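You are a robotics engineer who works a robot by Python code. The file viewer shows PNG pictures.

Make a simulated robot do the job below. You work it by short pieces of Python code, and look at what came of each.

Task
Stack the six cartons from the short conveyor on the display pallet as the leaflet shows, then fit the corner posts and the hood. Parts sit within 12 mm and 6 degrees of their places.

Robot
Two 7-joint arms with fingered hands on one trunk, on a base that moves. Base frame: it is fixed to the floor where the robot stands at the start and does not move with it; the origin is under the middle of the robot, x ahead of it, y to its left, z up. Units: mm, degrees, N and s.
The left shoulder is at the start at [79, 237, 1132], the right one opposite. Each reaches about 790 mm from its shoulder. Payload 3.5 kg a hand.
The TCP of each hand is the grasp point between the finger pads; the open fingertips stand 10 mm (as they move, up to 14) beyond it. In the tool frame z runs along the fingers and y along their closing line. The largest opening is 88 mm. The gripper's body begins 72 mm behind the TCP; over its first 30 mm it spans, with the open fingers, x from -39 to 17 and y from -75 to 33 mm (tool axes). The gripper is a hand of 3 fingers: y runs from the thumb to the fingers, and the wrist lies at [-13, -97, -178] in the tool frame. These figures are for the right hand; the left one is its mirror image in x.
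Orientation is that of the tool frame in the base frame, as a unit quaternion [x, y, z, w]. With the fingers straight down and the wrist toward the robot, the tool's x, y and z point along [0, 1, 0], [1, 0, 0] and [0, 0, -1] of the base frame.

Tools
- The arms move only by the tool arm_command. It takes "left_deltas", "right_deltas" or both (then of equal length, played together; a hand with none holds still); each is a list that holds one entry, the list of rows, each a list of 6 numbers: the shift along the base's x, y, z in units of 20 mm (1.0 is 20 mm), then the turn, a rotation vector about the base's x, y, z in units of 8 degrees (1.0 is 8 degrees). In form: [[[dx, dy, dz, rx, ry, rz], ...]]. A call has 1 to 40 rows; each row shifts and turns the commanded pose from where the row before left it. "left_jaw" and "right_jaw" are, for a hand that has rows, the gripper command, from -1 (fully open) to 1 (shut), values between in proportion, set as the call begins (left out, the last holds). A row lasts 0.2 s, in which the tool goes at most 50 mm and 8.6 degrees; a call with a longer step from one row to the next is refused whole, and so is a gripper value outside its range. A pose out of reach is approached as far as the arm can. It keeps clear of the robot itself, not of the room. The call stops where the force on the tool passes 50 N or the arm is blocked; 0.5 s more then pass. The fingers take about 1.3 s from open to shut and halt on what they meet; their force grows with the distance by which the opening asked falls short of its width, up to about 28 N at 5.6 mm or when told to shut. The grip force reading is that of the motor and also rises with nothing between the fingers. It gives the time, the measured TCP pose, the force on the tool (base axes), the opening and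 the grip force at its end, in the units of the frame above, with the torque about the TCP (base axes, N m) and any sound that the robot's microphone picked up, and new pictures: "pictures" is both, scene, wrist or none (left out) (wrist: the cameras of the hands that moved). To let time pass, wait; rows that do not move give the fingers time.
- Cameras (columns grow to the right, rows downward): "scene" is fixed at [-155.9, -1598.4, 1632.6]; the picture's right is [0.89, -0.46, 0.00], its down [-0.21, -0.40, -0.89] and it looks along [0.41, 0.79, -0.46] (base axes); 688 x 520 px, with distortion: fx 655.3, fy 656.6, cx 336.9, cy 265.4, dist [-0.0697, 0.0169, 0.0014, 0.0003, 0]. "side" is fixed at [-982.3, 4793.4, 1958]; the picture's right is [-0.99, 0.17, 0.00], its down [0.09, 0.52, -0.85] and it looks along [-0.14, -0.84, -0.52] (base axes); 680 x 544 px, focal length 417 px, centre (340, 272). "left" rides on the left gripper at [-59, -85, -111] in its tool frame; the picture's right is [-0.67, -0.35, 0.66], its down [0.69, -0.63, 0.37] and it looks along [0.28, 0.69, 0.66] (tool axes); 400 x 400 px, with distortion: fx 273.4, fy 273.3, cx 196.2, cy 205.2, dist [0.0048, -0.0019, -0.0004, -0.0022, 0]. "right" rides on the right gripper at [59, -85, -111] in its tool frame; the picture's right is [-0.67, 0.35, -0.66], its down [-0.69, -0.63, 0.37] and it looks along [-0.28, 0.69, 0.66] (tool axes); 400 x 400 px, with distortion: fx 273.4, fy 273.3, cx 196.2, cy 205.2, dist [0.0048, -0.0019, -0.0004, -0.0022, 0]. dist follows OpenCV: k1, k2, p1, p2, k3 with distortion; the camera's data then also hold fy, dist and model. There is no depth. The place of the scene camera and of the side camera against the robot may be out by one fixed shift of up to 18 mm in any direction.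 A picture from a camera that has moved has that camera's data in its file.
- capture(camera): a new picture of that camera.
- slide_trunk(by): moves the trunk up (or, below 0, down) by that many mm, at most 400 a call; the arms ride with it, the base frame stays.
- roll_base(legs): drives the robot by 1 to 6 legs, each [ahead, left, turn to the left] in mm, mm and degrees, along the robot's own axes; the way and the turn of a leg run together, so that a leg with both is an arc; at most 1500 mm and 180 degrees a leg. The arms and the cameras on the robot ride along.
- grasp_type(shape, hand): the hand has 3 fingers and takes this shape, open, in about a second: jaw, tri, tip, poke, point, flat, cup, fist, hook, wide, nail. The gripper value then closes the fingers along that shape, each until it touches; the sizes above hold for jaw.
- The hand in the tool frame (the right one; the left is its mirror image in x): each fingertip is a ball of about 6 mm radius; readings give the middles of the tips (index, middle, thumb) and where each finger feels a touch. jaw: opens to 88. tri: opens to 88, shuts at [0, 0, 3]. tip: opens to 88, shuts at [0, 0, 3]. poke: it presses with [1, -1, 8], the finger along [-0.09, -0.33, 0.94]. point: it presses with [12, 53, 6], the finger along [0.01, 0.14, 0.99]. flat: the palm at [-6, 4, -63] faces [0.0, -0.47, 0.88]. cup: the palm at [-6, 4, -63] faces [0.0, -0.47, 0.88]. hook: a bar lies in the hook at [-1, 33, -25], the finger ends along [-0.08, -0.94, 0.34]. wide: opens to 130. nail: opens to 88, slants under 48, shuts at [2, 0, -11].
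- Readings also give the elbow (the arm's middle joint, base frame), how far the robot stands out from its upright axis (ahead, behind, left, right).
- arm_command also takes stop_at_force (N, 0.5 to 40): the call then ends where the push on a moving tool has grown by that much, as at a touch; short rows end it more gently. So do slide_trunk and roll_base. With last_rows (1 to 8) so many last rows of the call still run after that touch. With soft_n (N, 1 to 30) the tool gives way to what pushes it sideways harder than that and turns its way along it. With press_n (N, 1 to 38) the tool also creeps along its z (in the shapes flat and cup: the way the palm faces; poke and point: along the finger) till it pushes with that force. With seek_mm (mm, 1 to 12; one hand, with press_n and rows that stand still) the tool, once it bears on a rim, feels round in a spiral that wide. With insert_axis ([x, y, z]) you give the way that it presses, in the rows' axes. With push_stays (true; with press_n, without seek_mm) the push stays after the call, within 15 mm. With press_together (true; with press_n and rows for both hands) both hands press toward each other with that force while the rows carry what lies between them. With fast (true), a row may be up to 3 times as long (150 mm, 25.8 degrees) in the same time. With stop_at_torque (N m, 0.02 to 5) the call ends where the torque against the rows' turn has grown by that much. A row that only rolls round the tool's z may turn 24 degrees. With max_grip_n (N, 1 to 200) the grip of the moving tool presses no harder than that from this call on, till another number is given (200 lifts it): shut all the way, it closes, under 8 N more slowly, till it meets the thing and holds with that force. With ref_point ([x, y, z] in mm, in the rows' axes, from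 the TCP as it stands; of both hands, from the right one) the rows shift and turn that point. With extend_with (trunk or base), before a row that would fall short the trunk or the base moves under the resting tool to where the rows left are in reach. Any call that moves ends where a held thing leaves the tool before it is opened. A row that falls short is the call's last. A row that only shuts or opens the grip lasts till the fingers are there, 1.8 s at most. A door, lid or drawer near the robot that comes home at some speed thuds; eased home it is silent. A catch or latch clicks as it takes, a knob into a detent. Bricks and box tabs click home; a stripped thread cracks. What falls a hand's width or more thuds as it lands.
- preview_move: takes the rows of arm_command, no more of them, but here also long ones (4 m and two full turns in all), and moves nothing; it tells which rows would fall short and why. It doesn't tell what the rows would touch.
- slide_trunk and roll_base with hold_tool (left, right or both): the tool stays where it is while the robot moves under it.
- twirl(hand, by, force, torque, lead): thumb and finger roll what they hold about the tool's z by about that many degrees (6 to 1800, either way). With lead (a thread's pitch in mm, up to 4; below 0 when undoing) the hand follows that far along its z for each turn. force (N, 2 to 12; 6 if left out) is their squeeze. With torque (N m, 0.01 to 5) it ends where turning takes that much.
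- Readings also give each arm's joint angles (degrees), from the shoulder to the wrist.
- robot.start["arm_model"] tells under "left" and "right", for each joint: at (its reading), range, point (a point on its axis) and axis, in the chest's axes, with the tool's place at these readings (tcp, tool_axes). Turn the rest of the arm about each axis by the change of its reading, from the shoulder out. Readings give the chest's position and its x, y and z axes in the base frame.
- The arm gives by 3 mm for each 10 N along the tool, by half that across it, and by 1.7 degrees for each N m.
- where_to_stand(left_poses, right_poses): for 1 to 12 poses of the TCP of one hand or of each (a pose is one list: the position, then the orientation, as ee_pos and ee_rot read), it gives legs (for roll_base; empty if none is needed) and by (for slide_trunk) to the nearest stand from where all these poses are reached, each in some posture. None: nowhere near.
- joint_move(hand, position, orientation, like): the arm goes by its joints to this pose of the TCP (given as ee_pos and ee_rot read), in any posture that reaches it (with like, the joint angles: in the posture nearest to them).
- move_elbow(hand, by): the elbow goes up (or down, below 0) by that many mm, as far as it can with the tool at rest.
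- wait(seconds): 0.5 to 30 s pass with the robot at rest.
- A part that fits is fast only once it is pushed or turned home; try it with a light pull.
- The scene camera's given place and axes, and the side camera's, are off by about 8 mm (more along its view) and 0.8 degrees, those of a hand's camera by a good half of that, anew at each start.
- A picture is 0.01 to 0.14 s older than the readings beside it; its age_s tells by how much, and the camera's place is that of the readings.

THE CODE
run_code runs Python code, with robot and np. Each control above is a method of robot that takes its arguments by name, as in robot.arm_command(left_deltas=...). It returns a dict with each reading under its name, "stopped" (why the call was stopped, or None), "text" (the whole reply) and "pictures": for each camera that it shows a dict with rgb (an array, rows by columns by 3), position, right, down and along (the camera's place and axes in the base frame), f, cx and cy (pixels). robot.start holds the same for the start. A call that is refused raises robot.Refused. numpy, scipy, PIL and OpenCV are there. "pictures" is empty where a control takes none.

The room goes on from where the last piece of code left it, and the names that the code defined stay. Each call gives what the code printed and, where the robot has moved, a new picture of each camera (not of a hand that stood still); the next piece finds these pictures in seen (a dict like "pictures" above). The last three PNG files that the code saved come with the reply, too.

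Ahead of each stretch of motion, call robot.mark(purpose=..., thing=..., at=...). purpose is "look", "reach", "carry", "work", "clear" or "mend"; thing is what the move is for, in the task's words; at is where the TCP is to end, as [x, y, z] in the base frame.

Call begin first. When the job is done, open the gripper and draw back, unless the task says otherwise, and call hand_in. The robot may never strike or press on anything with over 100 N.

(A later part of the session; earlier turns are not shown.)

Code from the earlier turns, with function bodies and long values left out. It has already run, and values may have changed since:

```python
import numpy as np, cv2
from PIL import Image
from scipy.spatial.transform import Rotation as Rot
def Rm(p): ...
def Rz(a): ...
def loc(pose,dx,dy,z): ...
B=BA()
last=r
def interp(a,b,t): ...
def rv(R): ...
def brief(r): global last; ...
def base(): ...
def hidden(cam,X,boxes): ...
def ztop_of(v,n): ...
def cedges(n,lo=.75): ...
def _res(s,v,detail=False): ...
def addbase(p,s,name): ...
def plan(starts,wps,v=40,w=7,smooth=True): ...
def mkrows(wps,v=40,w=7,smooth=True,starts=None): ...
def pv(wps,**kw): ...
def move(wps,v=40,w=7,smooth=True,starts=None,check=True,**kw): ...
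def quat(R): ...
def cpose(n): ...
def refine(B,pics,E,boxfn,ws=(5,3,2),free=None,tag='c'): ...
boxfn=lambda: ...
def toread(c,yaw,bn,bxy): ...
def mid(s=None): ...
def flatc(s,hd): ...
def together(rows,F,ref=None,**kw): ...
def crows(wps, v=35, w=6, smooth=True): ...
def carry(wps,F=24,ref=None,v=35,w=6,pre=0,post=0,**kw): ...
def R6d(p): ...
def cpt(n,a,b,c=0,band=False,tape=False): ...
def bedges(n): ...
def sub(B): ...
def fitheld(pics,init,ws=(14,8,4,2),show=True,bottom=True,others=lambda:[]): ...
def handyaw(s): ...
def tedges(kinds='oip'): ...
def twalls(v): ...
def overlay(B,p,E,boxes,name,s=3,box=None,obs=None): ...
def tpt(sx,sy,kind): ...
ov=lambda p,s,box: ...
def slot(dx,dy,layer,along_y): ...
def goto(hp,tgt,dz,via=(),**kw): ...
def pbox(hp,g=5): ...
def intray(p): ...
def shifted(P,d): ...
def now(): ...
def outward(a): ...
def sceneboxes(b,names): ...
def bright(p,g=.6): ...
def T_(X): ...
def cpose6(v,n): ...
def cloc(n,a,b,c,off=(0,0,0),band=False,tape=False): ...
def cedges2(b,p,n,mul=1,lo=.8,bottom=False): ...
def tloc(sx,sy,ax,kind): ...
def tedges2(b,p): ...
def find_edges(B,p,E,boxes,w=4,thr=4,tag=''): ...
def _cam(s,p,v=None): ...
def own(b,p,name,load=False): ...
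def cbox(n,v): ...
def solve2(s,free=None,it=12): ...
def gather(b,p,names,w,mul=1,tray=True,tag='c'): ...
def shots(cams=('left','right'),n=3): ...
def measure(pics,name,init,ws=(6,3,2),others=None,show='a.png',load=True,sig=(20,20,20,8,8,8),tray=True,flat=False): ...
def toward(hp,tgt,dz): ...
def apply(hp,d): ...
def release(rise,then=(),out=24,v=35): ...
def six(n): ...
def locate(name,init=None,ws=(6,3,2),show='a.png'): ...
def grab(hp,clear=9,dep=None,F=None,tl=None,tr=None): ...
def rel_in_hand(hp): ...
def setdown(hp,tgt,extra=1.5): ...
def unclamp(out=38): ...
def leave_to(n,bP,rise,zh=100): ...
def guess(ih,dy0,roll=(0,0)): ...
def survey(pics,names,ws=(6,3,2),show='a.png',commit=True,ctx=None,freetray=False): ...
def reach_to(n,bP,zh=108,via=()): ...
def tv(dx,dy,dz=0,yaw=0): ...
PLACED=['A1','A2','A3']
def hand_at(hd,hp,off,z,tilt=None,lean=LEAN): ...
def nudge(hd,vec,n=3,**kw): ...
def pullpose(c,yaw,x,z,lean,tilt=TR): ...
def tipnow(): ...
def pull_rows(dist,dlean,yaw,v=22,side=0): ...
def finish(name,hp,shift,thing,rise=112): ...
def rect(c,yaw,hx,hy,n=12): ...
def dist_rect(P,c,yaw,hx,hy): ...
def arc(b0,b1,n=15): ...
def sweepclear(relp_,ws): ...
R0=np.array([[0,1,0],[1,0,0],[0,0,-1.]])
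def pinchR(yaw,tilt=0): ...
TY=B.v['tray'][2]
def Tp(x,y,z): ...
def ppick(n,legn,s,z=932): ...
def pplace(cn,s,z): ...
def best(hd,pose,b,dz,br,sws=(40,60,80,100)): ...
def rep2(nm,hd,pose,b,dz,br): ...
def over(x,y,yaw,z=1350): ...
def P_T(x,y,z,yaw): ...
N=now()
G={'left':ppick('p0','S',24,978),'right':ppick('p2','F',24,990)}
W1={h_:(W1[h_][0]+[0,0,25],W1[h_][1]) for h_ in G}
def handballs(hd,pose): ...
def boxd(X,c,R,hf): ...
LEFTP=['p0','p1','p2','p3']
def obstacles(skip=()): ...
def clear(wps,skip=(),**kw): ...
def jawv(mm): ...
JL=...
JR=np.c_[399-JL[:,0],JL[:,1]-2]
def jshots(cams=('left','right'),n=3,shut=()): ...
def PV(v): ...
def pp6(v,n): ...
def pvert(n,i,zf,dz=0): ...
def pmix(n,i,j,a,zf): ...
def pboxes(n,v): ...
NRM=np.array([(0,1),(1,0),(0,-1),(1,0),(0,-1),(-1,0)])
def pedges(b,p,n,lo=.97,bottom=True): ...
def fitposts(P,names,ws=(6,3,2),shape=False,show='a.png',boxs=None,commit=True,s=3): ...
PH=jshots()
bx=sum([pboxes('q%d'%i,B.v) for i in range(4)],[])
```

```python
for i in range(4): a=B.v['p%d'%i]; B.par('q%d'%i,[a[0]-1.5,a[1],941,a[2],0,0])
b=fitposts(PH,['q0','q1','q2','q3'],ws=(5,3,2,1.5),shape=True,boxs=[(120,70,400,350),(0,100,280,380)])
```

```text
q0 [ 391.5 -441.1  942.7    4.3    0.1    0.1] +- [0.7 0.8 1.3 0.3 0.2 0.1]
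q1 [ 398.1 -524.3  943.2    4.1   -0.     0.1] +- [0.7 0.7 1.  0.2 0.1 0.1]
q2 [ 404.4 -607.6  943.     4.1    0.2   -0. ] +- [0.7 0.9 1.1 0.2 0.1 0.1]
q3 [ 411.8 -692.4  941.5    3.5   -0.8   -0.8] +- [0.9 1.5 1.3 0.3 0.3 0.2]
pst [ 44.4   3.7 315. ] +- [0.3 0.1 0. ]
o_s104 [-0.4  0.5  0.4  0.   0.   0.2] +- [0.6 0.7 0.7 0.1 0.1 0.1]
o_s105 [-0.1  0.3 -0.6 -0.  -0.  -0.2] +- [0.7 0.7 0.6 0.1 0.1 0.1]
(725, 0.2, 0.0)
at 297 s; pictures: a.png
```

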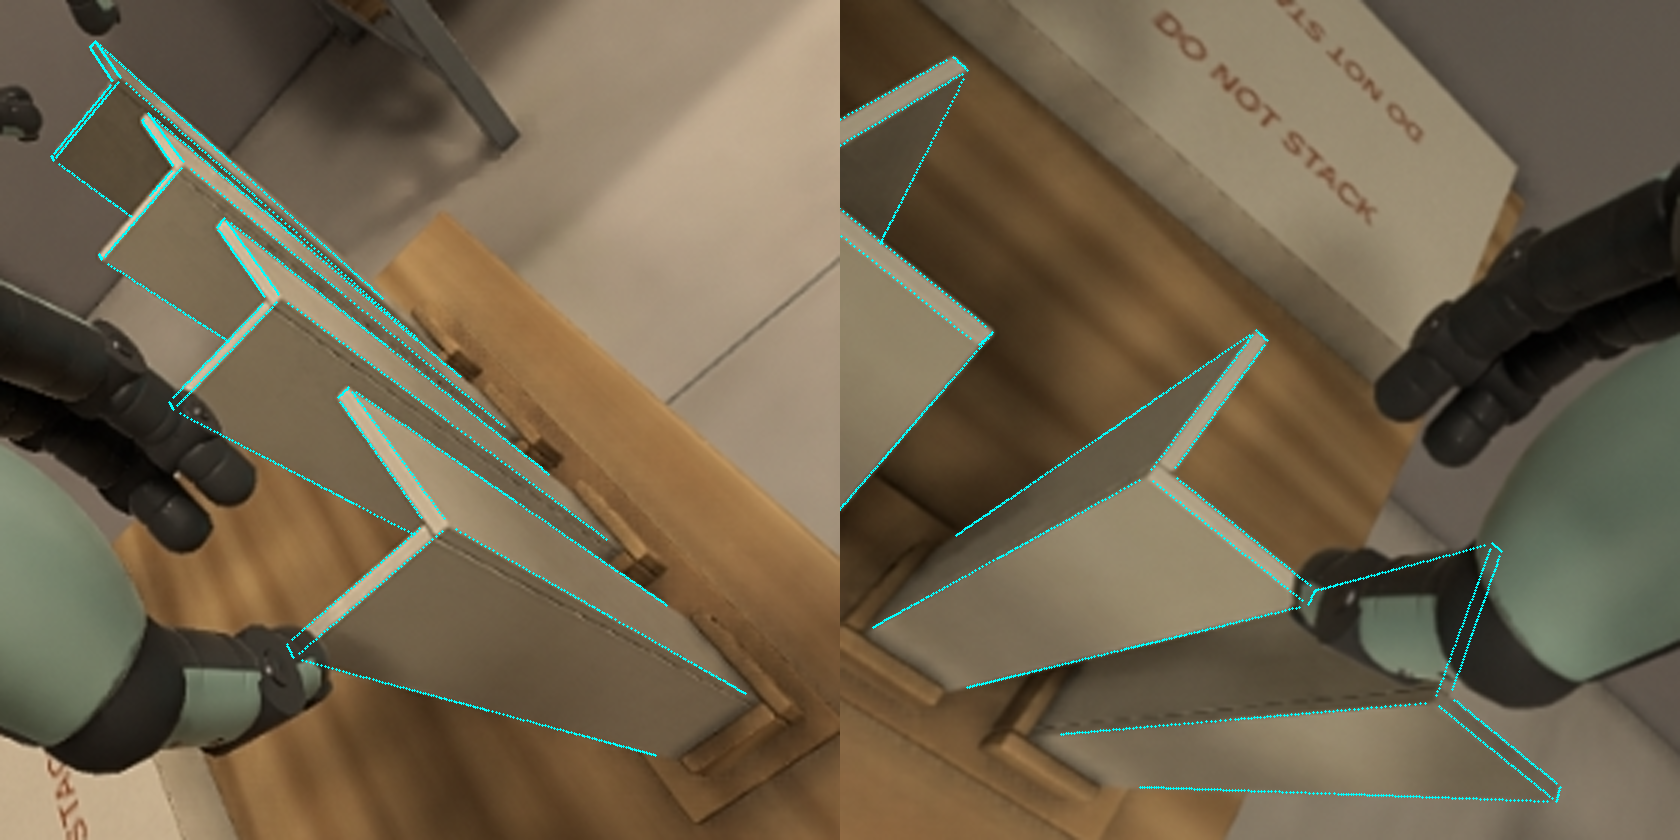

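```python
def qpick(n,legn,s,dep=9):
    o,R=pp6(B.v,n); t=B.v['pst'][1]; y=B.v[n][3]
    return (o+R@[t/2,-s,-dep],pinchR(y)) if legn=='F' else (o+R@[s,-t/2,-dep],pinchR(y-90))
g=qpick('q0','S',25); print(g[0])
move([{'left':(g[0]+[0,0,24],g[1])},{'left':g}],v=12,w=3)
print(last['left_fingertips'])
P=jshots(('left',)); b=fitposts(P,['q0'],ws=(4,2,1.5),boxs=[(120,120,400,400)],commit=False)
o,R=pp6(b.v,'q0'); print('tcp in post',(R.T@(now()['left'][0]-o)).round(1), np.degrees(rv(now()['left'][1]@g[1].T)).round(2))
```

```text
[ 416.51623109 -441.08381482  933.6380192 ]
t 299.0 stopped: None base [-33.6, -319.9, -11.1] chest [-55.8, -312.9, 1335.7]
  l [417.8, -441.8, 936.9] F [-0.7, -0.6, -0.3] T [0.05, -0.04, -0.03] q [42, 13, -45, 72, -142, 70, 129] elb [254, -106, 1128]
  r [410.1, -634.2, 990.9] F [0.5, 0.5, -0.6] T [0.01, -0.02, 0.0] q [39, 56, -53, 102, 58, -63, 59] elb [71, -800, 1213]
  | left joints allow a turn about the tool's z of: [50.0, -20.0]
   err l [ 1.3 -0.7  3.3] [ 0.   0.  -0.2]
[[-4.1, 20.0, 3.1], [9.4, 20.0, 3.5], [-0.2, -20.9, 2.2]]
q0 [ 390.1 -439.7  942.7    4.1    0.    -0.1] +- [0.9 0.9 0.9 0.3 0.2 0.1]
o_s106 [-0. -0.  0. -0. -0.  0.] +- [0.8 0.8 0.8 0.1 0.1 0.1]
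(120, 0.22, 0.0)
tcp in post [27.4 -4.1 -5.9] [ 0.    0.   -0.16]
at 299 s; pictures: scene, left, side, a.png
```

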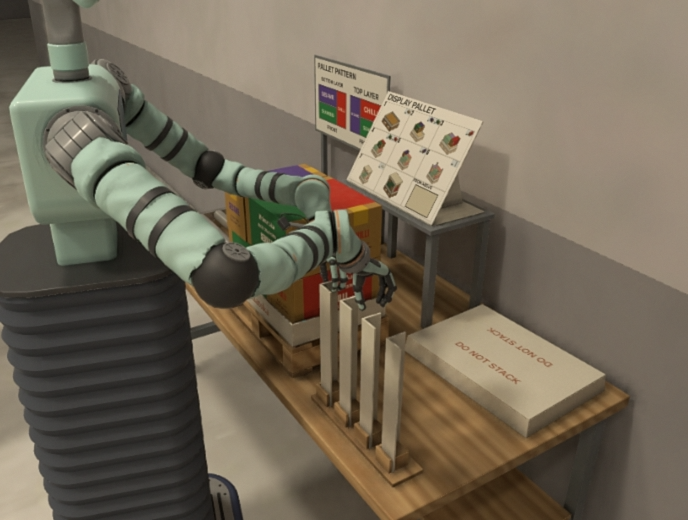

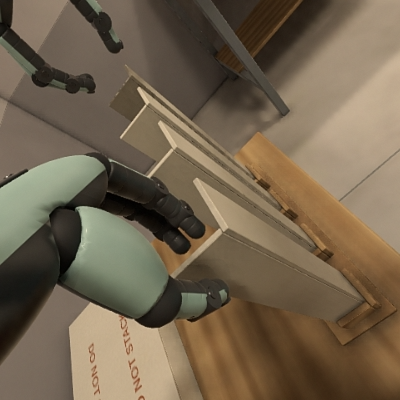

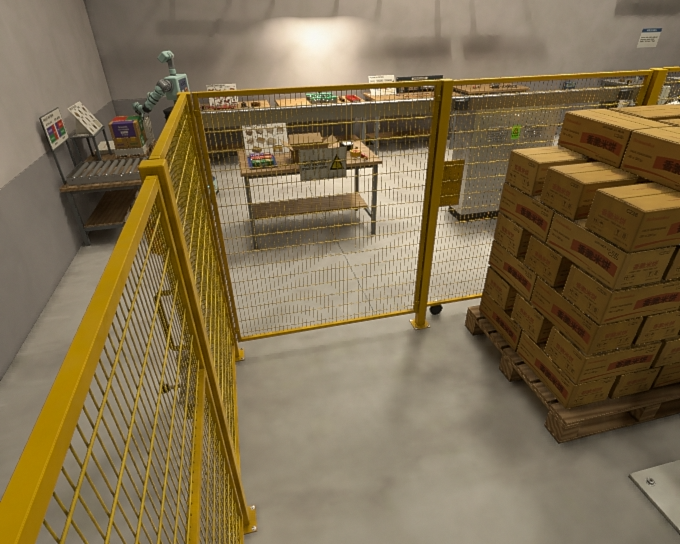

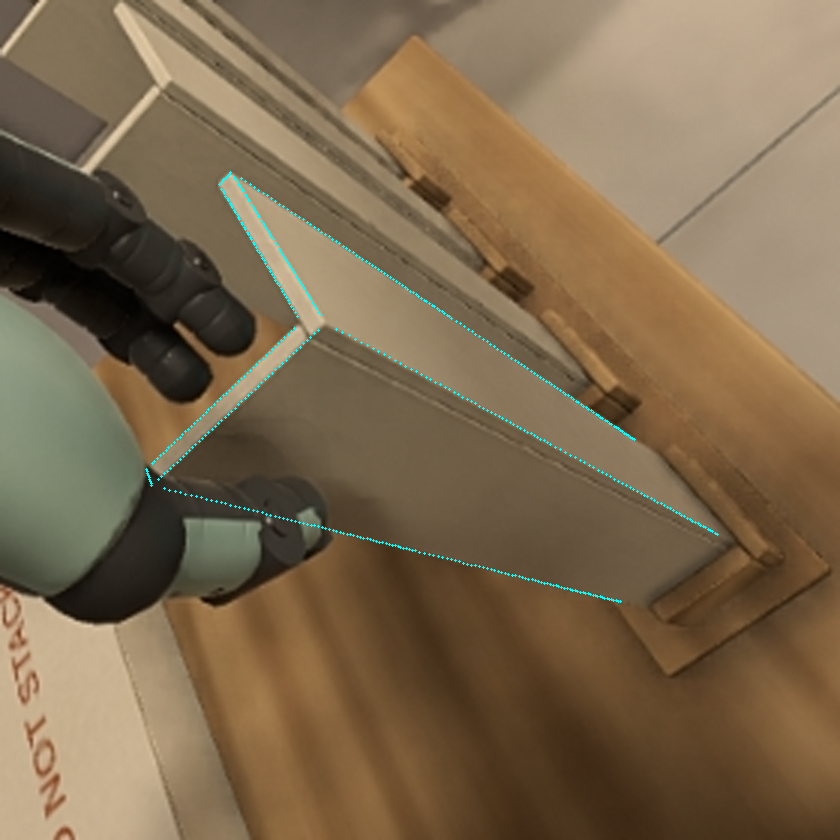

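```python
nudge('left',Rz(4.3)@[-1.5,1.6,-3.2],n=1)
r=robot.arm_command(left_deltas=[[[0]*6]*2],left_jaw=1); brief(r)
print(last['left_fingertips'],last['left_opening'],last['left_grip_force'])
JLs=np.array([(0,182),(50,158),(98,148),(116,160),(165,180),(215,232),(232,262),(228,290),(200,312),(170,320),(150,328),(100,310),(58,290),(0,380)])
P=jshots(('left',)); Image.fromarray(cv2.resize(P[0]['rgb'],None,fx=2.5,fy=2.5,interpolation=cv2.INTER_CUBIC)).save('b.png')
```

```text
t 299.5 stopped: None base [-33.6, -319.9, -11.1] chest [-55.8, -312.8, 1335.7]
  l [416.0, -440.1, 933.2] F [-0.1, -0.1, -0.5] T [0.03, 0.04, 0.02] q [42, 14, -45, 72, -142, 70, 129] elb [256, -106, 1127]
  r [410.1, -634.1, 990.9] F [-0.9, 0.6, -0.1] T [0.04, -0.02, -0.03] q [39, 56, -53, 102, 58, -63, 59] elb [71, -800, 1213]
  | left joints allow a turn about the tool's z of: [50.0, -20.0]
t 301.3 stopped: None base [-33.6, -319.9, -11.1] chest [-55.6, -312.9, 1335.7]
  l [416.1, -440.2, 932.9] F [1.0, -0.7, -0.2] T [-0.01, -0.03, 0.0] q [42, 14, -45, 72, -142, 69, 129] elb [256, -106, 1127]
  r [410.2, -634.1, 990.9] F [0.6, -0.5, -0.3] T [-0.02, -0.01, -0.01] q [39, 56, -53, 102, 58, -63, 59] elb [71, -800, 1213]
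  | left_touch: [[-4.8, 1.1, 1.7], [9.2, -0.2, 3.2], [0.1, -2.8, 2.3]]
  | left joints allow a turn about the tool's z of: [50.0, -20.0]
[[-4.8, 4.0, 2.7], [8.7, 2.6, 3.6], [0.3, -6.9, 2.0]] 1.1 27.5
at 301 s; pictures: scene, left, side, b.png
```

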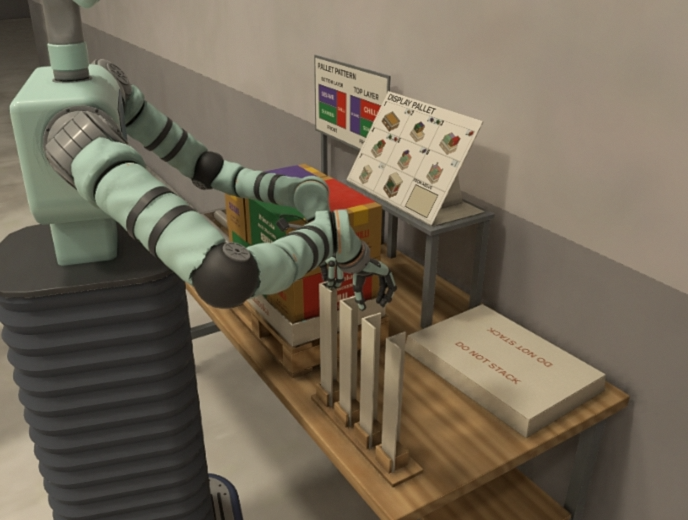

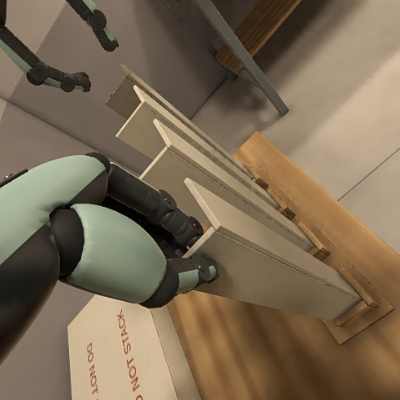

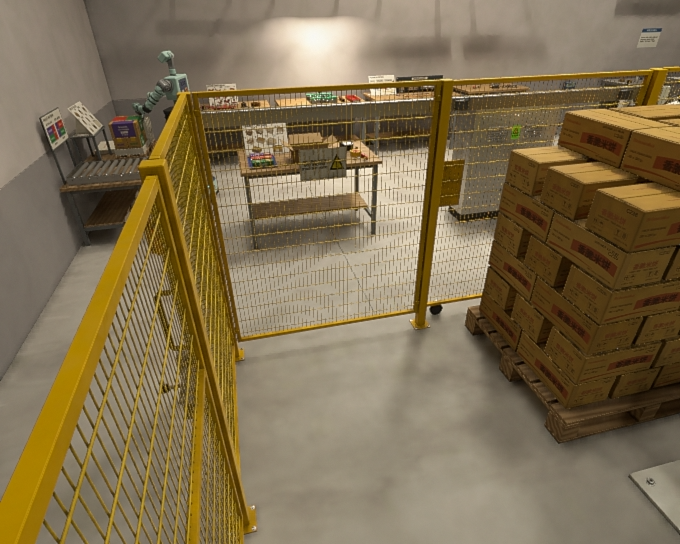

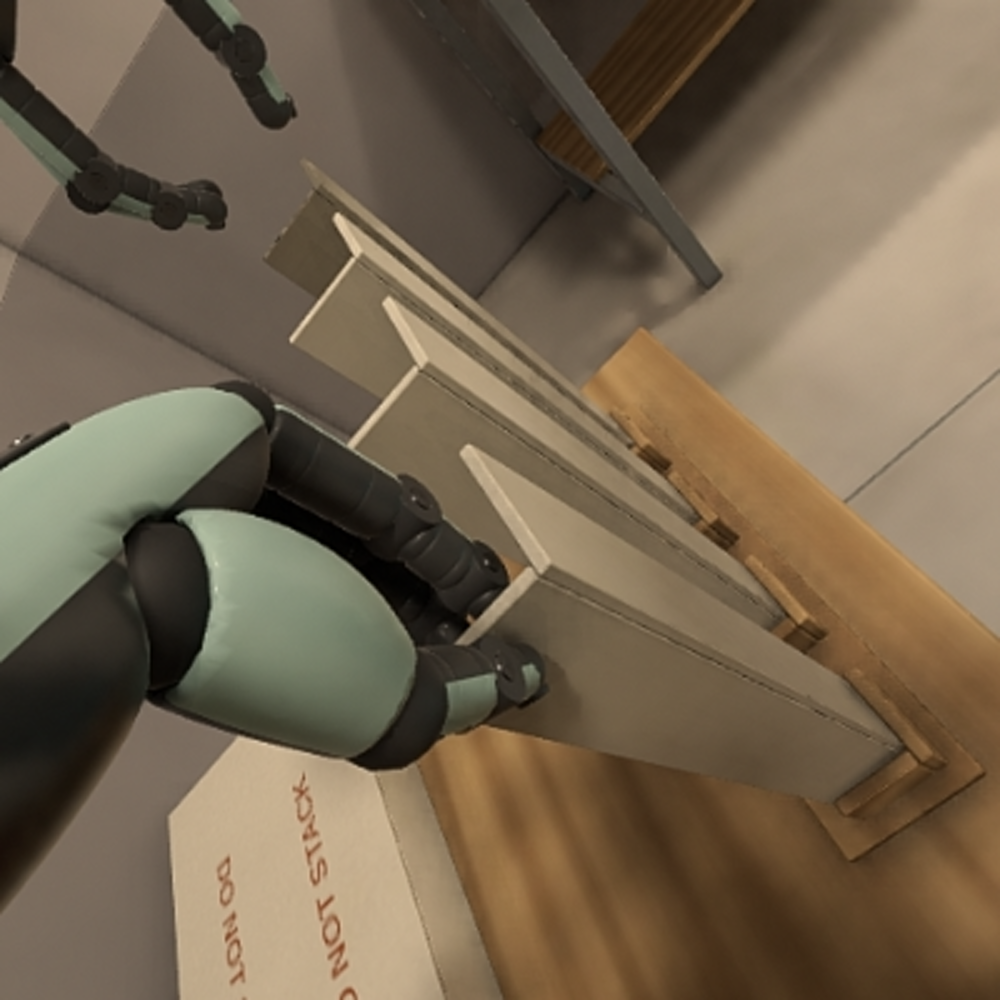

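```python
JLs=np.array([(0,182),(50,158),(98,148),(116,160),(170,185),(206,220),(208,240),(190,252),(214,254),(223,272),(212,287),(180,300),(160,312),(135,310),(58,285),(0,380)])
JRs=np.c_[399-JLs[:,0],JLs[:,1]-2]
HELD={'left':True,'right':False}
def jshots(cams=('left','right'),n=3):
    P=shots(cams,n)
    for p in P:
        if p['cam']=='scene': continue
        p['nohand']=True; p['poly']=[{'left':(JL,JLs),'right':(JR,JRs)}[p['cam']][int(HELD[p['cam']])]]
    return P
def fitheldpost(P,init,hd,ws=(6,3,2),lo=.97,bottom=True,ctx=False,show='a.png',boxs=None,s=3,sig=(4,4,2,6,3,3),extra=(),wc=None):
    b=sub(B); b.par('hq',init,sig); fr=['hq']
    for p in P:
        if p['cam']!='scene': own(b,p,p['own']); fr.append(p['own'])
        if p['cam']!='scene' and ctx: b.par(p['own'],np.zeros(6),[3,3,2,.3,.3,.3])
    for w in ws:
        bx=pboxes('hq',b.v)+sum([pboxes(n,b.v) for n in extra],[])+(twalls(b.v)+[cbox(n,b.v) for n in PLACED] if ctx else []); EE=[]; b.obs=[]
        for p in P:
            E=pedges(b,p,'hq',lo,bottom); Ec=(tedges2(b,p)+sum([cedges2(b,p,n) for n in PLACED],[])) if ctx else []
            EE.append(E+Ec); b.obs+=find_edges(b,p,E,bx,w if p['cam']!='scene' else 1.5)+find_edges(b,p,Ec,bx,min(w,wc or 5) if p['cam']!='scene' else 1.5)
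        b.solve(fr)
    if show: Image.fromarray(np.hstack([overlay(b,p,e,bx,None,s,bb) for p,e,bb in zip(P,EE,boxs or [None]*3) if p['cam']!='scene'])).save(show)
    h_=b.v['hq']; o,R=pp6(b.v,'hq'); pt,Rt=now()[hd]
    print('post',h_.round(1),'sd',b.sd['hq'].round(1),b.stat,[b.v[n].round(1).tolist() for n in fr[1:]])
    print(' tcp in post',(R.T@(pt-o)).round(1),'tool rot in post',Rot.from_matrix(R.T@Rt@R0.T).as_euler('zyx',degrees=True).round(2))
    return b
P=jshots(('left',))
i0=B.v['q0'].copy(); i0[:2]+=[-1,1.5]; i0[3]+=3
b=fitheldpost(P,i0,'left',lo=.8,bottom=False,boxs=[(120,120,400,400)])
```

```text
post [ 390.  -440.3  943.9    6.8   -0.4    0.2] sd [0.9 0.9 0.8 0.3 0.2 0.2] (111, 0.23, 0.0) [[0.1, 0.1, 0.1, 0.0, -0.0, -0.0]]
 tcp in post [ 26.   -2.9 -10.9] tool rot in post [-92.62  -0.17   0.43]
at 301 s; pictures: a.png
```

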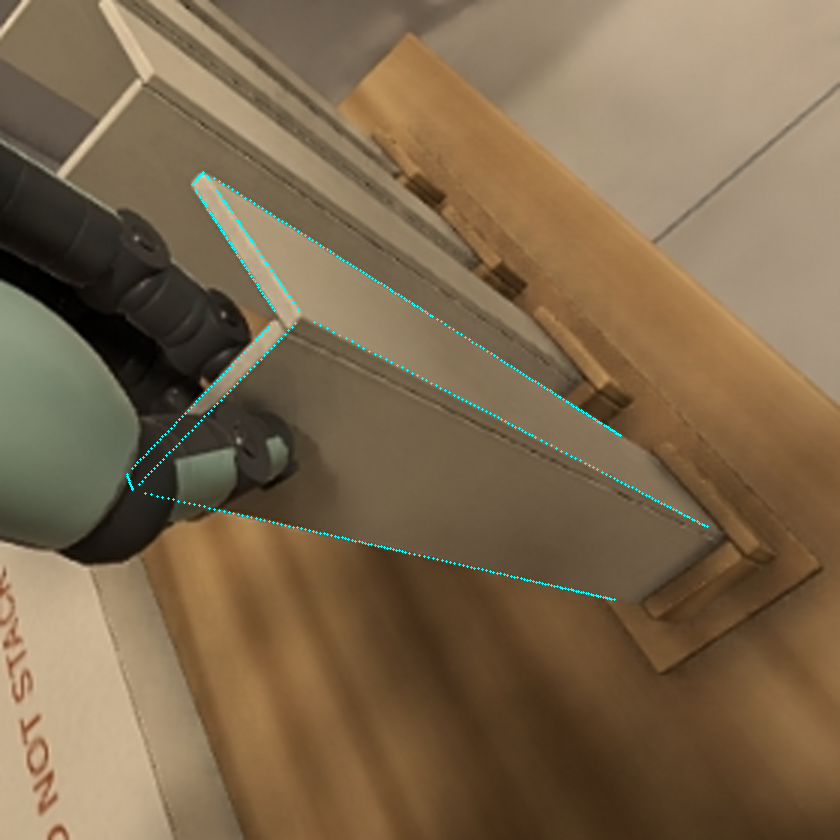

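```python
def inhand(b,hd):
    o,R=pp6(b.v,'hq'); pt,Rt=now()[hd]; return (Rt.T@(o-pt),Rt.T@R)
def postfrom(ihp,hd,pose=None):
    pt,Rt=pose or now()[hd]; o=pt+Rt@ihp[0]; R=Rt@ihp[1]; y=np.degrees(np.arctan2(R[1,0],R[0,0])); e=np.degrees(rv(Rz(-y)@R)); return np.r_[o,y,e[:2]]
def toolfor(ihp,o,R): Rt=R@ihp[1].T; return (o-Rt@ihp[0],Rt)
IH={'left':inhand(b,'left')}
robot.mark(purpose='carry',thing='corner post',at=pplace('FL',25,1040)[0].round().tolist())
g=now()['left']
move([{'left':(g[0]+[0,0,160],g[1])}],v=22)
LEFTP.remove('p0')
P=jshots(('left',)); b=fitheldpost(P,postfrom(IH['left'],'left'),'left',ws=(10,6,3,2),boxs=[(120,120,400,400)])
```

```text
t 303.4 stopped: None base [-33.6, -319.9, -11.1] chest [-55.5, -312.8, 1335.7]
  l [415.7, -441.0, 1093.3] F [0.1, 0.2, -1.8] T [-0.02, -0.03, -0.03] q [54, 22, -42, 90, -142, 88, 139] elb [302, -90, 1190]
  r [410.1, -634.1, 990.9] F [-0.3, 0.9, 1.3] T [-0.02, 0.01, 0.02] q [39, 56, -53, 102, 58, -63, 59] elb [71, -800, 1213]
  | left_touch: [[-5.2, 0.9, 1.9], [8.9, -0.1, 3.4], [-0.6, -2.6, 2.0]]
  | left joints allow a turn about the tool's z of: [90.0, -20.0]
   err l [-0.4 -0.8  0.4] [ 0.  -0.1  0.1]
post [ 390.1 -439.6 1103.9    7.7    3.7   -0.7] sd [0.9 0.9 0.8 0.3 0.1 0.1] (128, 0.23, 0.0) [[-0.0, -0.1, -0.0, -0.0, 0.0, 0.0]]
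 tcp in post [ 25.1  -5.5 -10.6] tool rot in post [-93.43   0.59  -3.73]
at 303 s; pictures: scene, left, side, a.png
```

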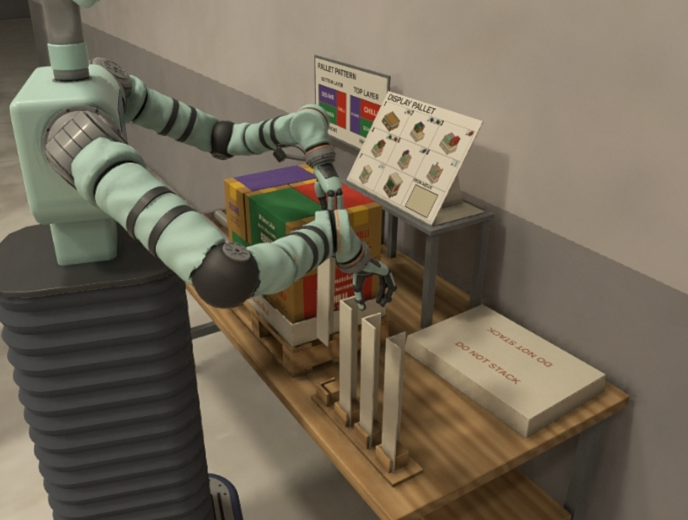

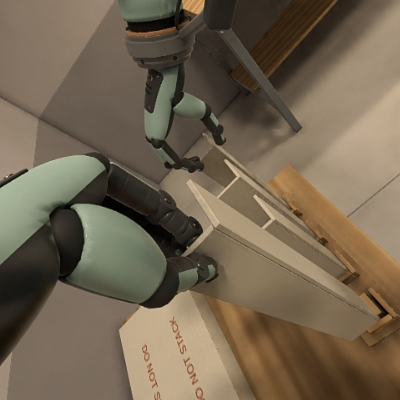

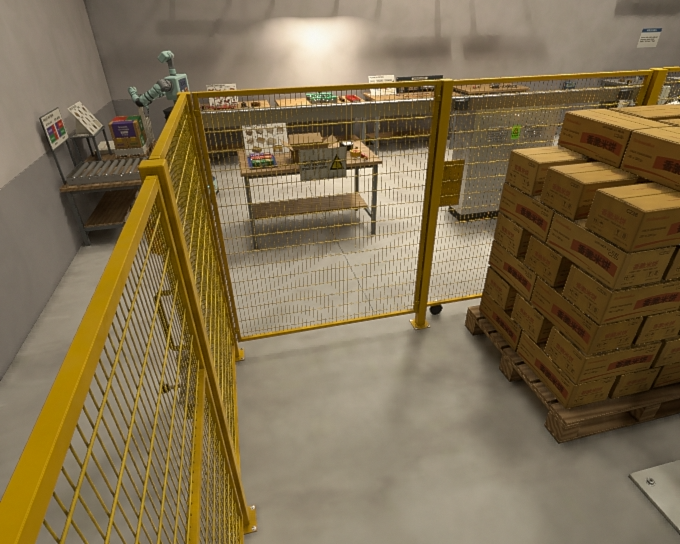

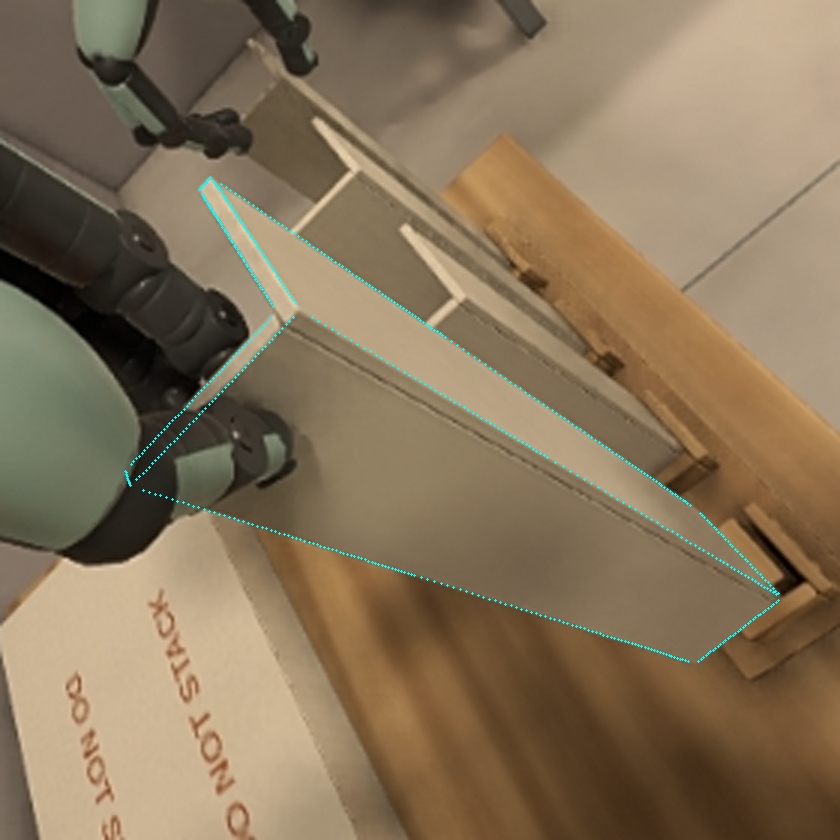

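```python
IH['left']=inhand(b,'left')
PYAW={'FL':0,'BL':-90,'FR':90,'BR':180}
def pw(hd,x,y,ztop,yaw=0,tilt=(0,0)):
    R=Rz(TY)@Rot.from_rotvec(np.radians([tilt[0],tilt[1],0])).as_matrix()@Rz(yaw)
    return {hd:toolfor(IH[hd],Tp(x,y,ztop),R)}
W=[pw('left',-175,-300,1104),pw('left',-200,-235,1104),pw('left',-200,170,1104),pw('left',-188,213,1104),pw('left',-150,216,1104)]
clear(W,v=30,w=5)
move(W,v=30,w=5)
P=jshots(('left',)); b=fitheldpost(P,postfrom(IH['left'],'left'),'left',ws=(10,6,3,2),ctx=True,s=2)
```

```text
{}
t 309.0 stopped: None base [-33.6, -319.9, -11.1] chest [-58.3, -310.4, 1331.8]
  l [354.2, 98.1, 1091.8] F [0.2, 0.3, -0.8] T [0.0, -0.04, -0.02] q [-13, 79, 11, 91, -91, 101, 64] elb [81, 205, 1281]
  r [410.3, -631.1, 989.2] F [0.4, -0.1, -0.1] T [0.01, 0.02, 0.01] q [40, 56, -53, 102, 58, -63, 59] elb [72, -804, 1214]
  | left_touch: [[-4.7, 1.2, 2.4], [8.9, 0.2, 3.5], [-0.3, -2.7, 2.2]]
  | left joints allow a turn about the tool's z of: [360.0, -90.0]
   err l [-2.6  1.6 -1.6] [0.2 0.  0.5]
post [ 331.1   97.4 1100.6    4.9    1.5   -0.1] sd [0.6 0.5 0.5 0.2 0.1 0.1] (281, 0.3, 0.0) [[1.1, 1.4, 2.5, -0.0, 0.1, -0.0]]
 tcp in post [23.  -1.5 -8.8] tool rot in post [-93.36   0.67  -5.05]
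at 309 s; pictures: scene, left, side, a.png
```

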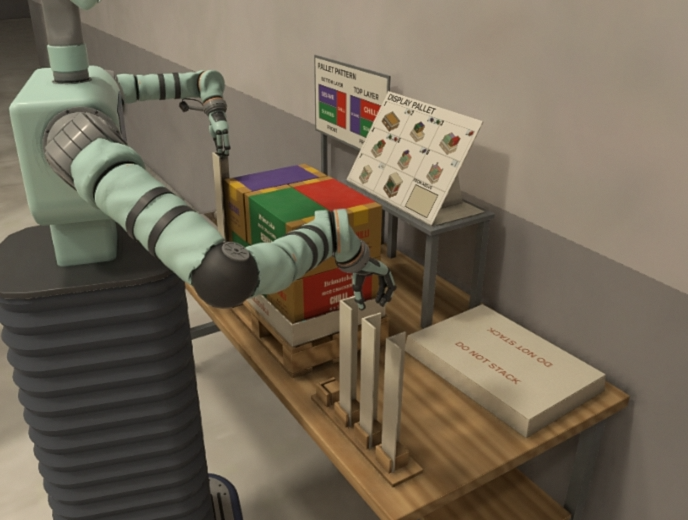

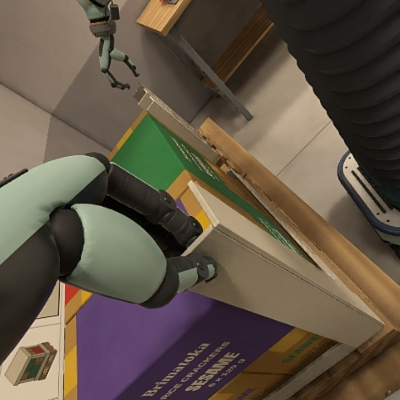

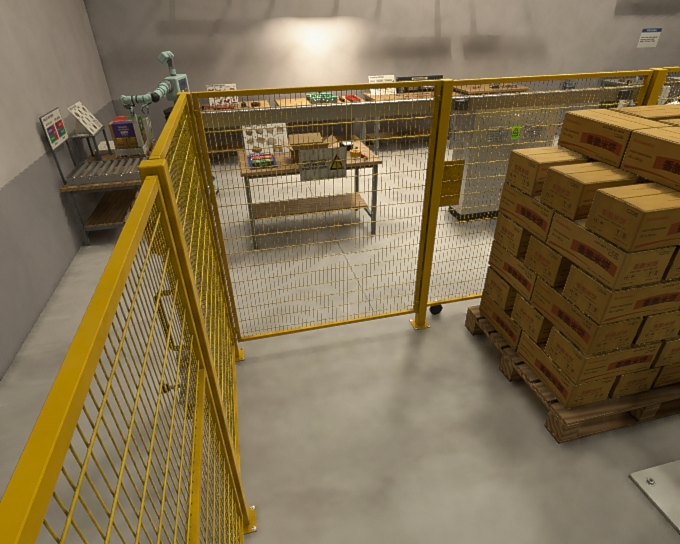

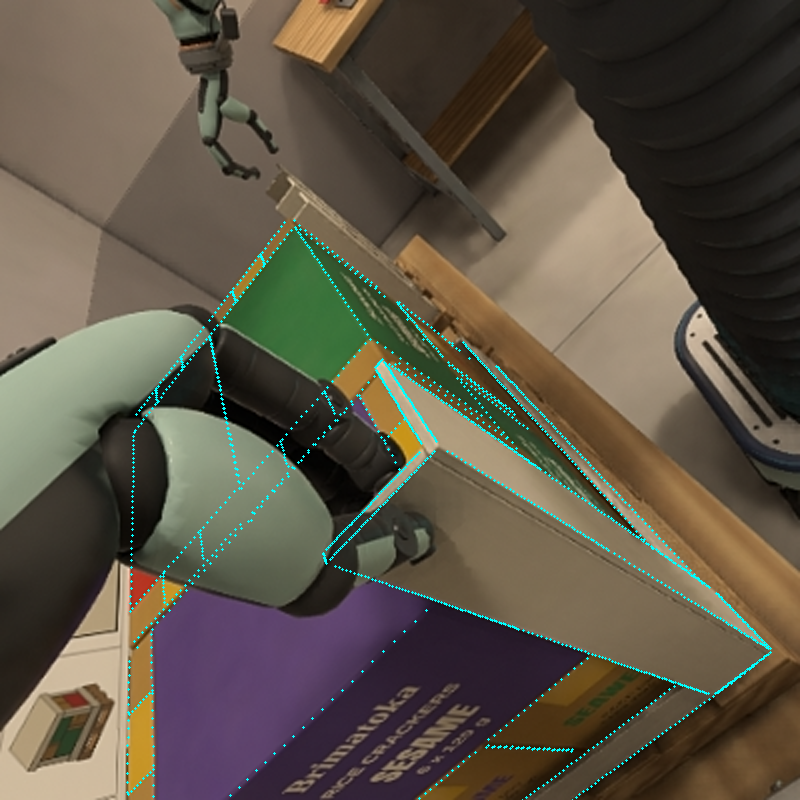

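```python
def totray(X): t=B.v['tray']; return Rz(-t[2])@(np.array(X)-np.r_[t[:2],0])
def report(b):
    o,R=pp6(b.v,'hq'); H=b.v['pst'][2]; L=b.v['pst'][0]; f=lambda a:totray(o+R@np.array(a,float)).round(1)
    print(' TRAY top',f([0,0,0]),'foot',f([0,0,-H]),'footS',f([L,0,-H]),'footF',f([0,-L,-H]),'yaw',round((b.v['hq'][3]-TY+45)%90-45,2))
PINCH={'left':np.array([25,-1.85,-12.])}; SOFT={'left':np.array([1,0,0.])}
def postto(hd,b,top,foot,zfoot,cn,gain=1.5,start=None):
    o,R=pp6(b.v,'hq'); H=b.v['pst'][2]
    u=np.r_[np.array(top,float)-np.array(foot,float),H]; u/=np.linalg.norm(u)
    Rt=Rz(TY)@Rot.from_rotvec([-u[1],u[0],0]).as_matrix()@Rz(PYAW[cn]); ot=Tp(top[0],top[1],zfoot+H)
    w=rv(Rt@R.T); ax=R@SOFT[hd]; w=w+(gain-1)*(w@ax)*ax
    pt,Rh=start or now()[hd]; d=(ot+Rt@PINCH[hd])-(o+R@PINCH[hd])
    print(' shift',d.round(1),'turn',np.degrees(w).round(1))
    return {hd:(pt+d,Rot.from_rotvec(w).as_matrix()@Rh)}
def look(hd,ws=(8,5,3,2),init=None,**kw):
    global b
    P=jshots((hd,)); b=fitheldpost(P,postfrom(IH[hd],hd) if init is None else init,hd,ws=ws,ctx=True,**kw); report(b); return P
report(b)
IH['left']=inhand(b,'left')
move([postto('left',b,(-139.5,207),(-135.5,198),783,'FL')],v=5,w=1.2)
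i0=np.r_[Tp(-139.5,207,1098),TY,-1.2,-.7]
P=look('left',init=i0,s=3,boxs=[(130,130,400,400)])
```

```text
TRAY top [-150.5  213.4 1100.6] foot [-150.2  221.8  785.7] footS [-105.8  222.1  785.7] footF [-149.9  177.4  784.5] yaw 0.4
 shift [11.6 -6.3 -2.2] turn [-4.7 -1.1 -0.4]
t 311.0 stopped: None base [-33.6, -319.9, -11.1] chest [-58.2, -310.4, 1331.8]
  l [368.4, 90.5, 1090.3] F [-0.2, 0.6, -0.6] T [0.04, 0.02, 0.01] q [-9, 77, 8, 87, -89, 102, 60] elb [89, 205, 1266]
  r [410.3, -631.1, 989.1] F [0.4, -0.6, 0.7] T [-0.01, 0.0, 0.0] q [40, 56, -53, 102, 58, -63, 59] elb [72, -804, 1214]
  | left_touch: [[-4.9, 0.8, 2.6], [8.4, -0.8, 2.8], [-1.1, -3.1, 0.9]]
  | left joints allow a turn about the tool's z of: [330.0, -100.0]
   err l [ 2.6 -1.3  0.7] [-0.2 -0.2 -0.2]
post [ 345.1   89.1 1096.6    5.3    0.2    0. ] sd [0.5 0.5 0.6 0.3 0.1 0.1] (269, 0.44, 0.0) [[-2.1, 3.1, 0.3, -0.2, 0.0, -0.0]]
 tcp in post [23.3 -0.8 -6.3] tool rot in post [-94.48  -0.1   -8.75]
 TRAY top [-137.2  204.  1096.6] foot [-137.3  205.2  781.6] footS [-92.9 205.9 781.6] footF [-136.7  160.9  781.4] yaw 0.8
at 311 s; pictures: scene, left, side, a.png
```

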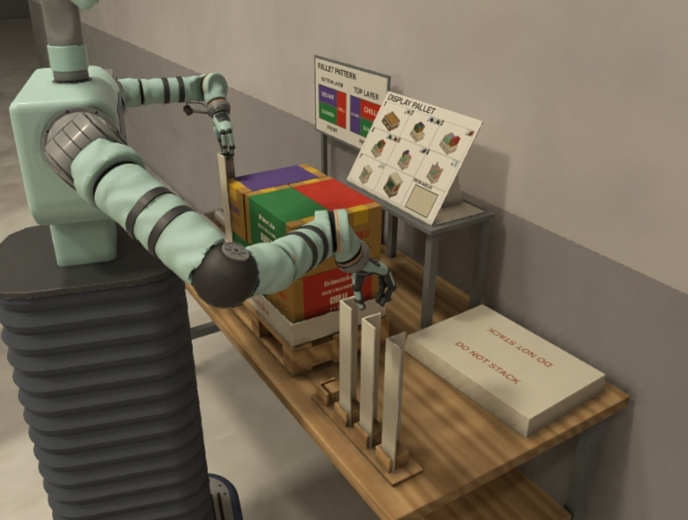

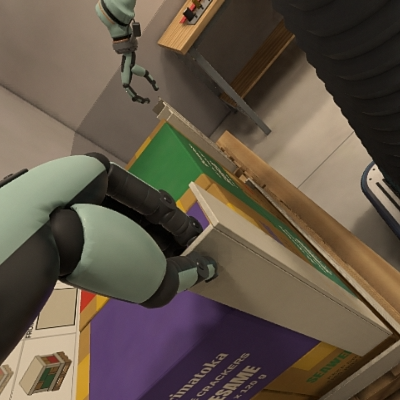

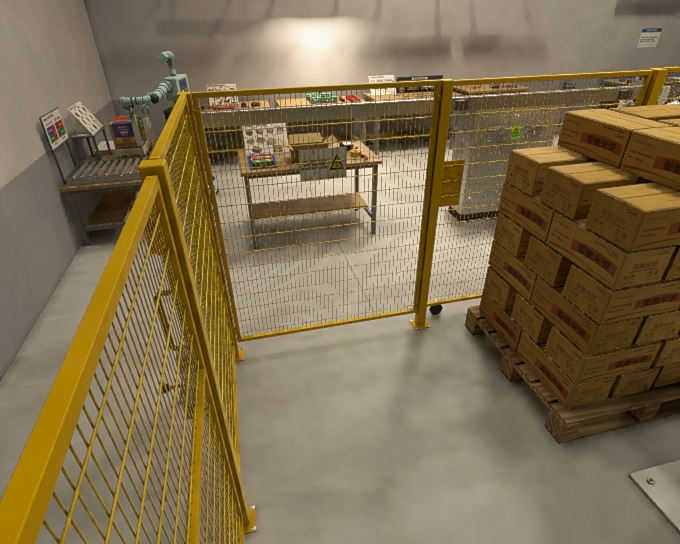

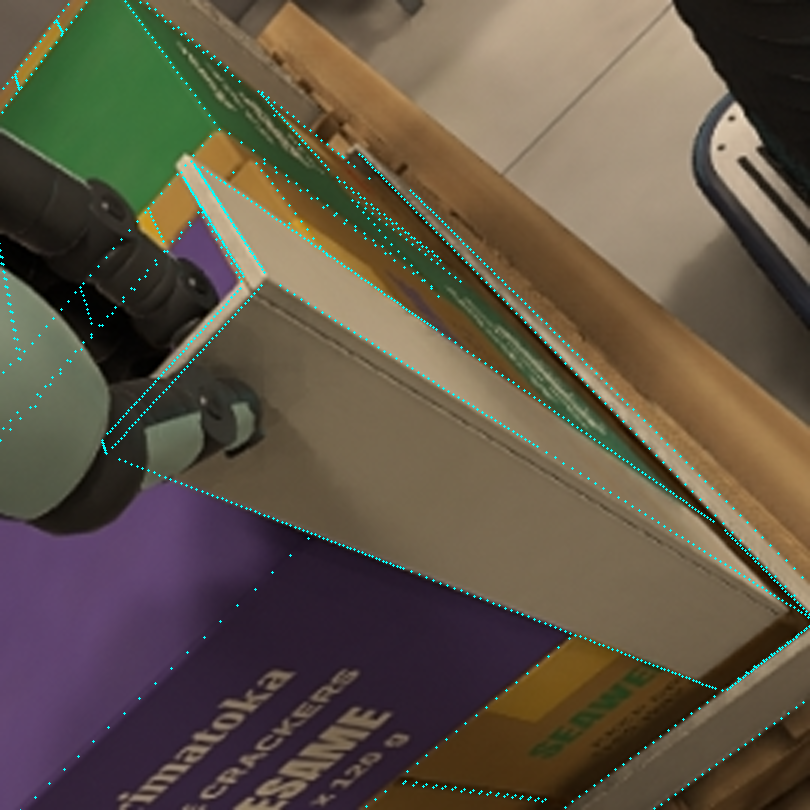

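```python
P=jshots(('left',),n=6)
x0,y0,x1,y1=320,280,400,400
im=cv2.resize(bright(P[0],.7)['rgb'][y0:y1,x0:x1],None,fx=9,fy=9,interpolation=cv2.INTER_CUBIC).copy()
for x in range(x0,x1,10): cv2.putText(im,str(x),(int((x-x0+.5)*9),12),0,.4,(255,255,0)); im[:8,int((x-x0+.5)*9)]=255
for y in range(y0,y1,10): cv2.putText(im,str(y),(10,int((y-y0+.5)*9)+4),0,.4,(255,255,0)); im[int((y-y0+.5)*9),:8]=255
Image.fromarray(im).save('b.png')
```

```text
at 311 s; pictures: b.png
```

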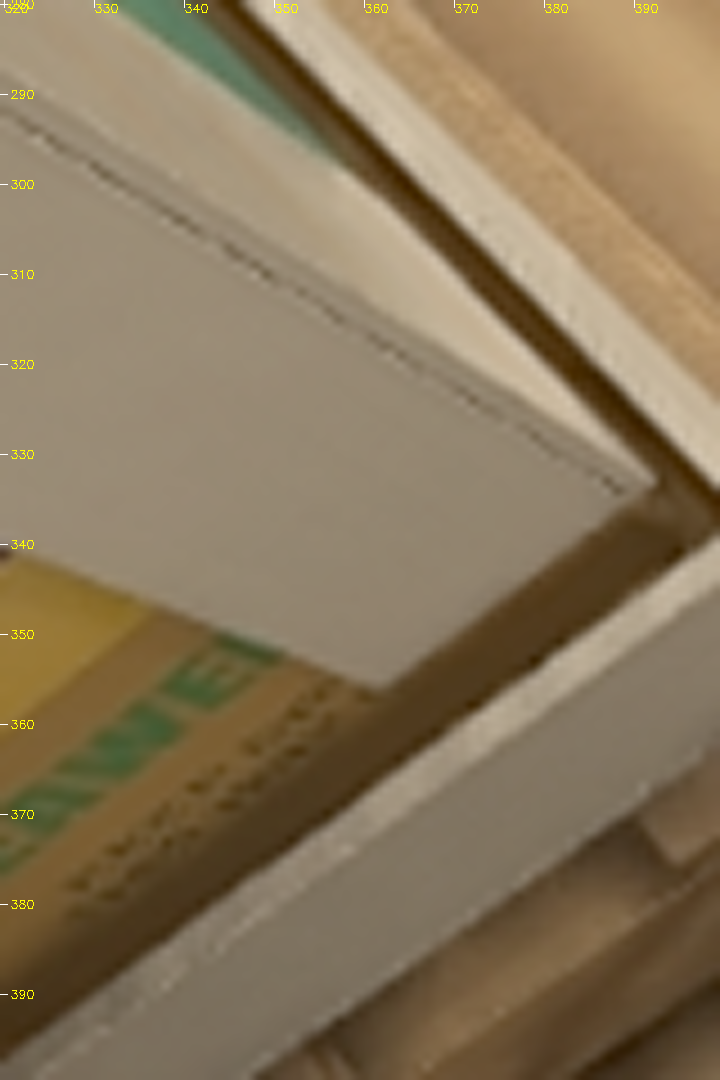

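```python
def prefit(P,init,pts):
    b=sub(B); b.par('hq',init,(2,2,1.5,1.5,3,3)); 
    for p in P: own(b,p,p['own']); b.v[p['own']]=np.zeros(6)
    for i,uv in pts: b.pt(P[0],pvert('hq',i,1),uv,.3)
    b.solve(['hq']); return b.v['hq']
i0=prefit(P,postfrom(IH['left'],'left'),[(0,(392.5,333.1)),(1,(362.1,356.2))]); print(i0.round(1))
b=fitheldpost(P,i0,'left',ws=(3,2,1.5),ctx=True,s=3,boxs=[(130,130,400,400)],wc=5); report(b)
```

```text
[ 345.    91.  1098.9    4.8   -1.3   -0.2]
post [ 350.5   85.2 1097.     2.3   -0.3    0. ] sd [0.5 0.6 0.7 0.3 0.1 0.1] (232, 0.35, 0.0) [[-2.7, 2.2, 0.8, -0.1, -0.0, 0.0]]
 tcp in post [18.1  4.6 -6.7] tool rot in post [-91.58  -0.55  -8.25]
 TRAY top [-132.2  199.7 1097. ] foot [-132.4  198.3  782. ] footS [-88.1 196.6 782. ] footF [-134.1  153.9  782.2] yaw -2.14
at 311 s; pictures: a.png
```

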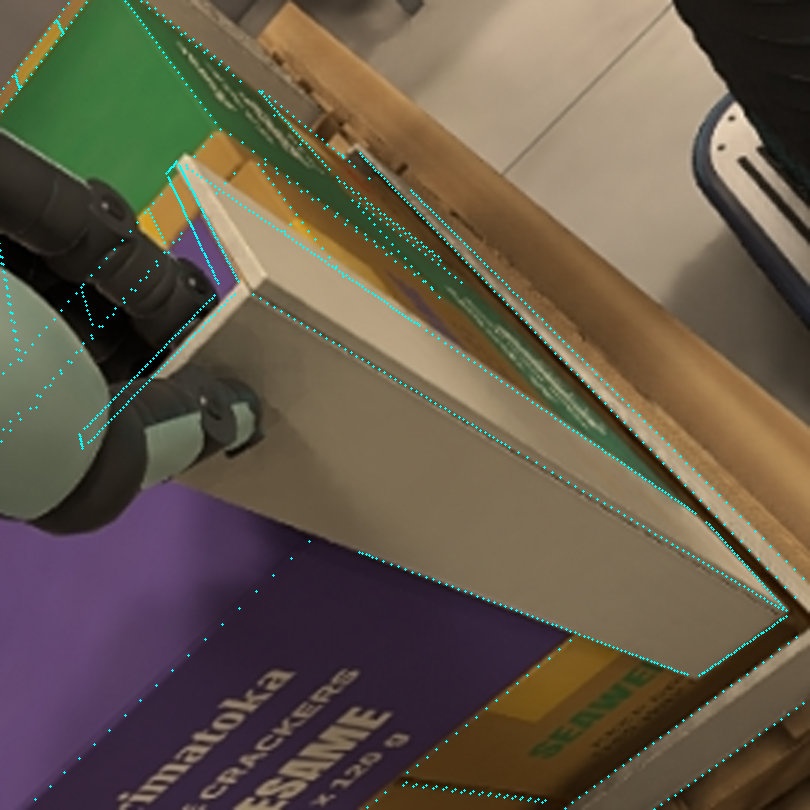

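```python
def look(hd,P=None,pts=(),ws=(4,2.5,1.5),tilt=None,box=None,s=3,lo=.97,bottom=True,ctx=True,wc=(6,3,2),extra=(),freeH=False,init=None):
    global b
    P=P or jshots((hd,),n=4); p=P[0]; b=sub(B); pt,Rh=now()[hd]
    i0=postfrom(IH[hd],hd) if init is None else np.array(init,float)
    if tilt is not None:
        R=R6d(i0); pin=i0[:3]+R@PINCH[hd]; i0[4:]=tilt; i0[:3]=pin-R6d(i0)@PINCH[hd]
    pin0=i0[:3]+R6d(i0)@PINCH[hd]
    def solve_post():
        b.par('hq',b.v['hq']); b.pr['hq']=(i0.copy(),np.array([1.5,1.5,1.,3,4,4])); b.solve(['hq']+(['pst'] if freeH else []))
    own(b,p,p['own']); b.par('hq',i0)
    if freeH: b.par('pst',B.v['pst'],(.01,.01,10))
    if pts:
        for i,uv in pts: b.pt(p,pvert('hq',i,1),uv,.3)
        b.pr['hq']=(i0.copy(),np.array([.3,.3,.3,1,4,4])); b.solve(['hq'])
    cb=(twalls(b.v)+[cbox(n,b.v) for n in PLACED]) if ctx else []; xb=sum([pboxes(n,b.v) for n in extra],[])
    for w in ws:
        E=pedges(b,p,'hq',lo,bottom); b.obs=find_edges(b,p,E,pboxes('hq',b.v)+(twalls(b.v) if ctx else []),w); solve_post()
    st1=b.stat; IH[hd]=inhand(b,hd); hr=b.v['hq'].copy(); c0=b.cam(p)
    o,R=pp6(b.v,'hq'); print('in hand: tcp in post',(R.T@(pt-o)).round(1),'rot',Rot.from_matrix(R.T@Rh@R0.T).as_euler('zyx',degrees=True).round(2),st1,b.v['pst'].round(1))
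    Ec=[]
    if ctx:
        b.par(p['own'],np.zeros(6),[3,3,3,.25,.25,.25]); b.v[p['own']]=OWN.get(hd,np.zeros(6)).copy(); b.pr.pop('hq')
        def follow():
            c1=b.cam(p); M=Rm(c1).T@Rm(c0); o1=c1['position']+M@(o-c0['position']); R1=M@R
            y=np.degrees(np.arctan2(R1[1,0],R1[0,0])); b.v['hq']=np.r_[o1,y,np.degrees(rv(Rz(-y)@R1))[:2]]
        for w in wc:
            follow(); fat=[(c,Rr,hf+2.5) for c,Rr,hf in pboxes('hq',b.v)]
            Ec=tedges2(b,p)+sum([cedges2(b,p,n) for n in PLACED],[]); b.obs=find_edges(b,p,Ec,cb+fat+xb,w); b.solve([p['own']])
        follow(); OWN[hd]=b.v[p['own']].copy(); print('cam',OWN[hd].round(1),b.stat,'world-reading',(b.v['hq'][:3]-hr[:3]).round(1))
    Image.fromarray(overlay(b,p,E+Ec,pboxes('hq',b.v)+cb+xb,None,s,box or ((130,130,400,400) if hd=='left' else (0,130,270,400)))).save('a.png')
    report(b); return P
OWN={}
R_=Rz(-93.4-0)  # start from the pinch as measured right after closing
pt,Rh=now()['left']; Rp=R6d(np.r_[0,0,0,5.0,-.8,-.1]); IH['left']=(Rh.T@(-Rp@np.array([25.5,-3,-10.6])),Rh.T@Rp)
P=look('left',P,pts=[(0,(392.5,333.1)),(1,(362.1,356.2))])
```

```text
in hand: tcp in post [ 26.3  -0.4 -15.1] rot [-93.41   0.37  -7.82] (111, 0.22, 0.0) [ 44.4   3.7 315. ]
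cam [-2.9  3.   0.7 -0.2 -0.1  0. ] (147, 0.39, 0.0) world-reading [3.8 0.3 0.4]
 TRAY top [-136.5  204.3 1105.5] foot [-133.6  200.   790.6] footS [-89.3 199.8 791. ] footF [-133.9  155.7  791.2] yaw -0.34
at 311 s; pictures: a.png
```

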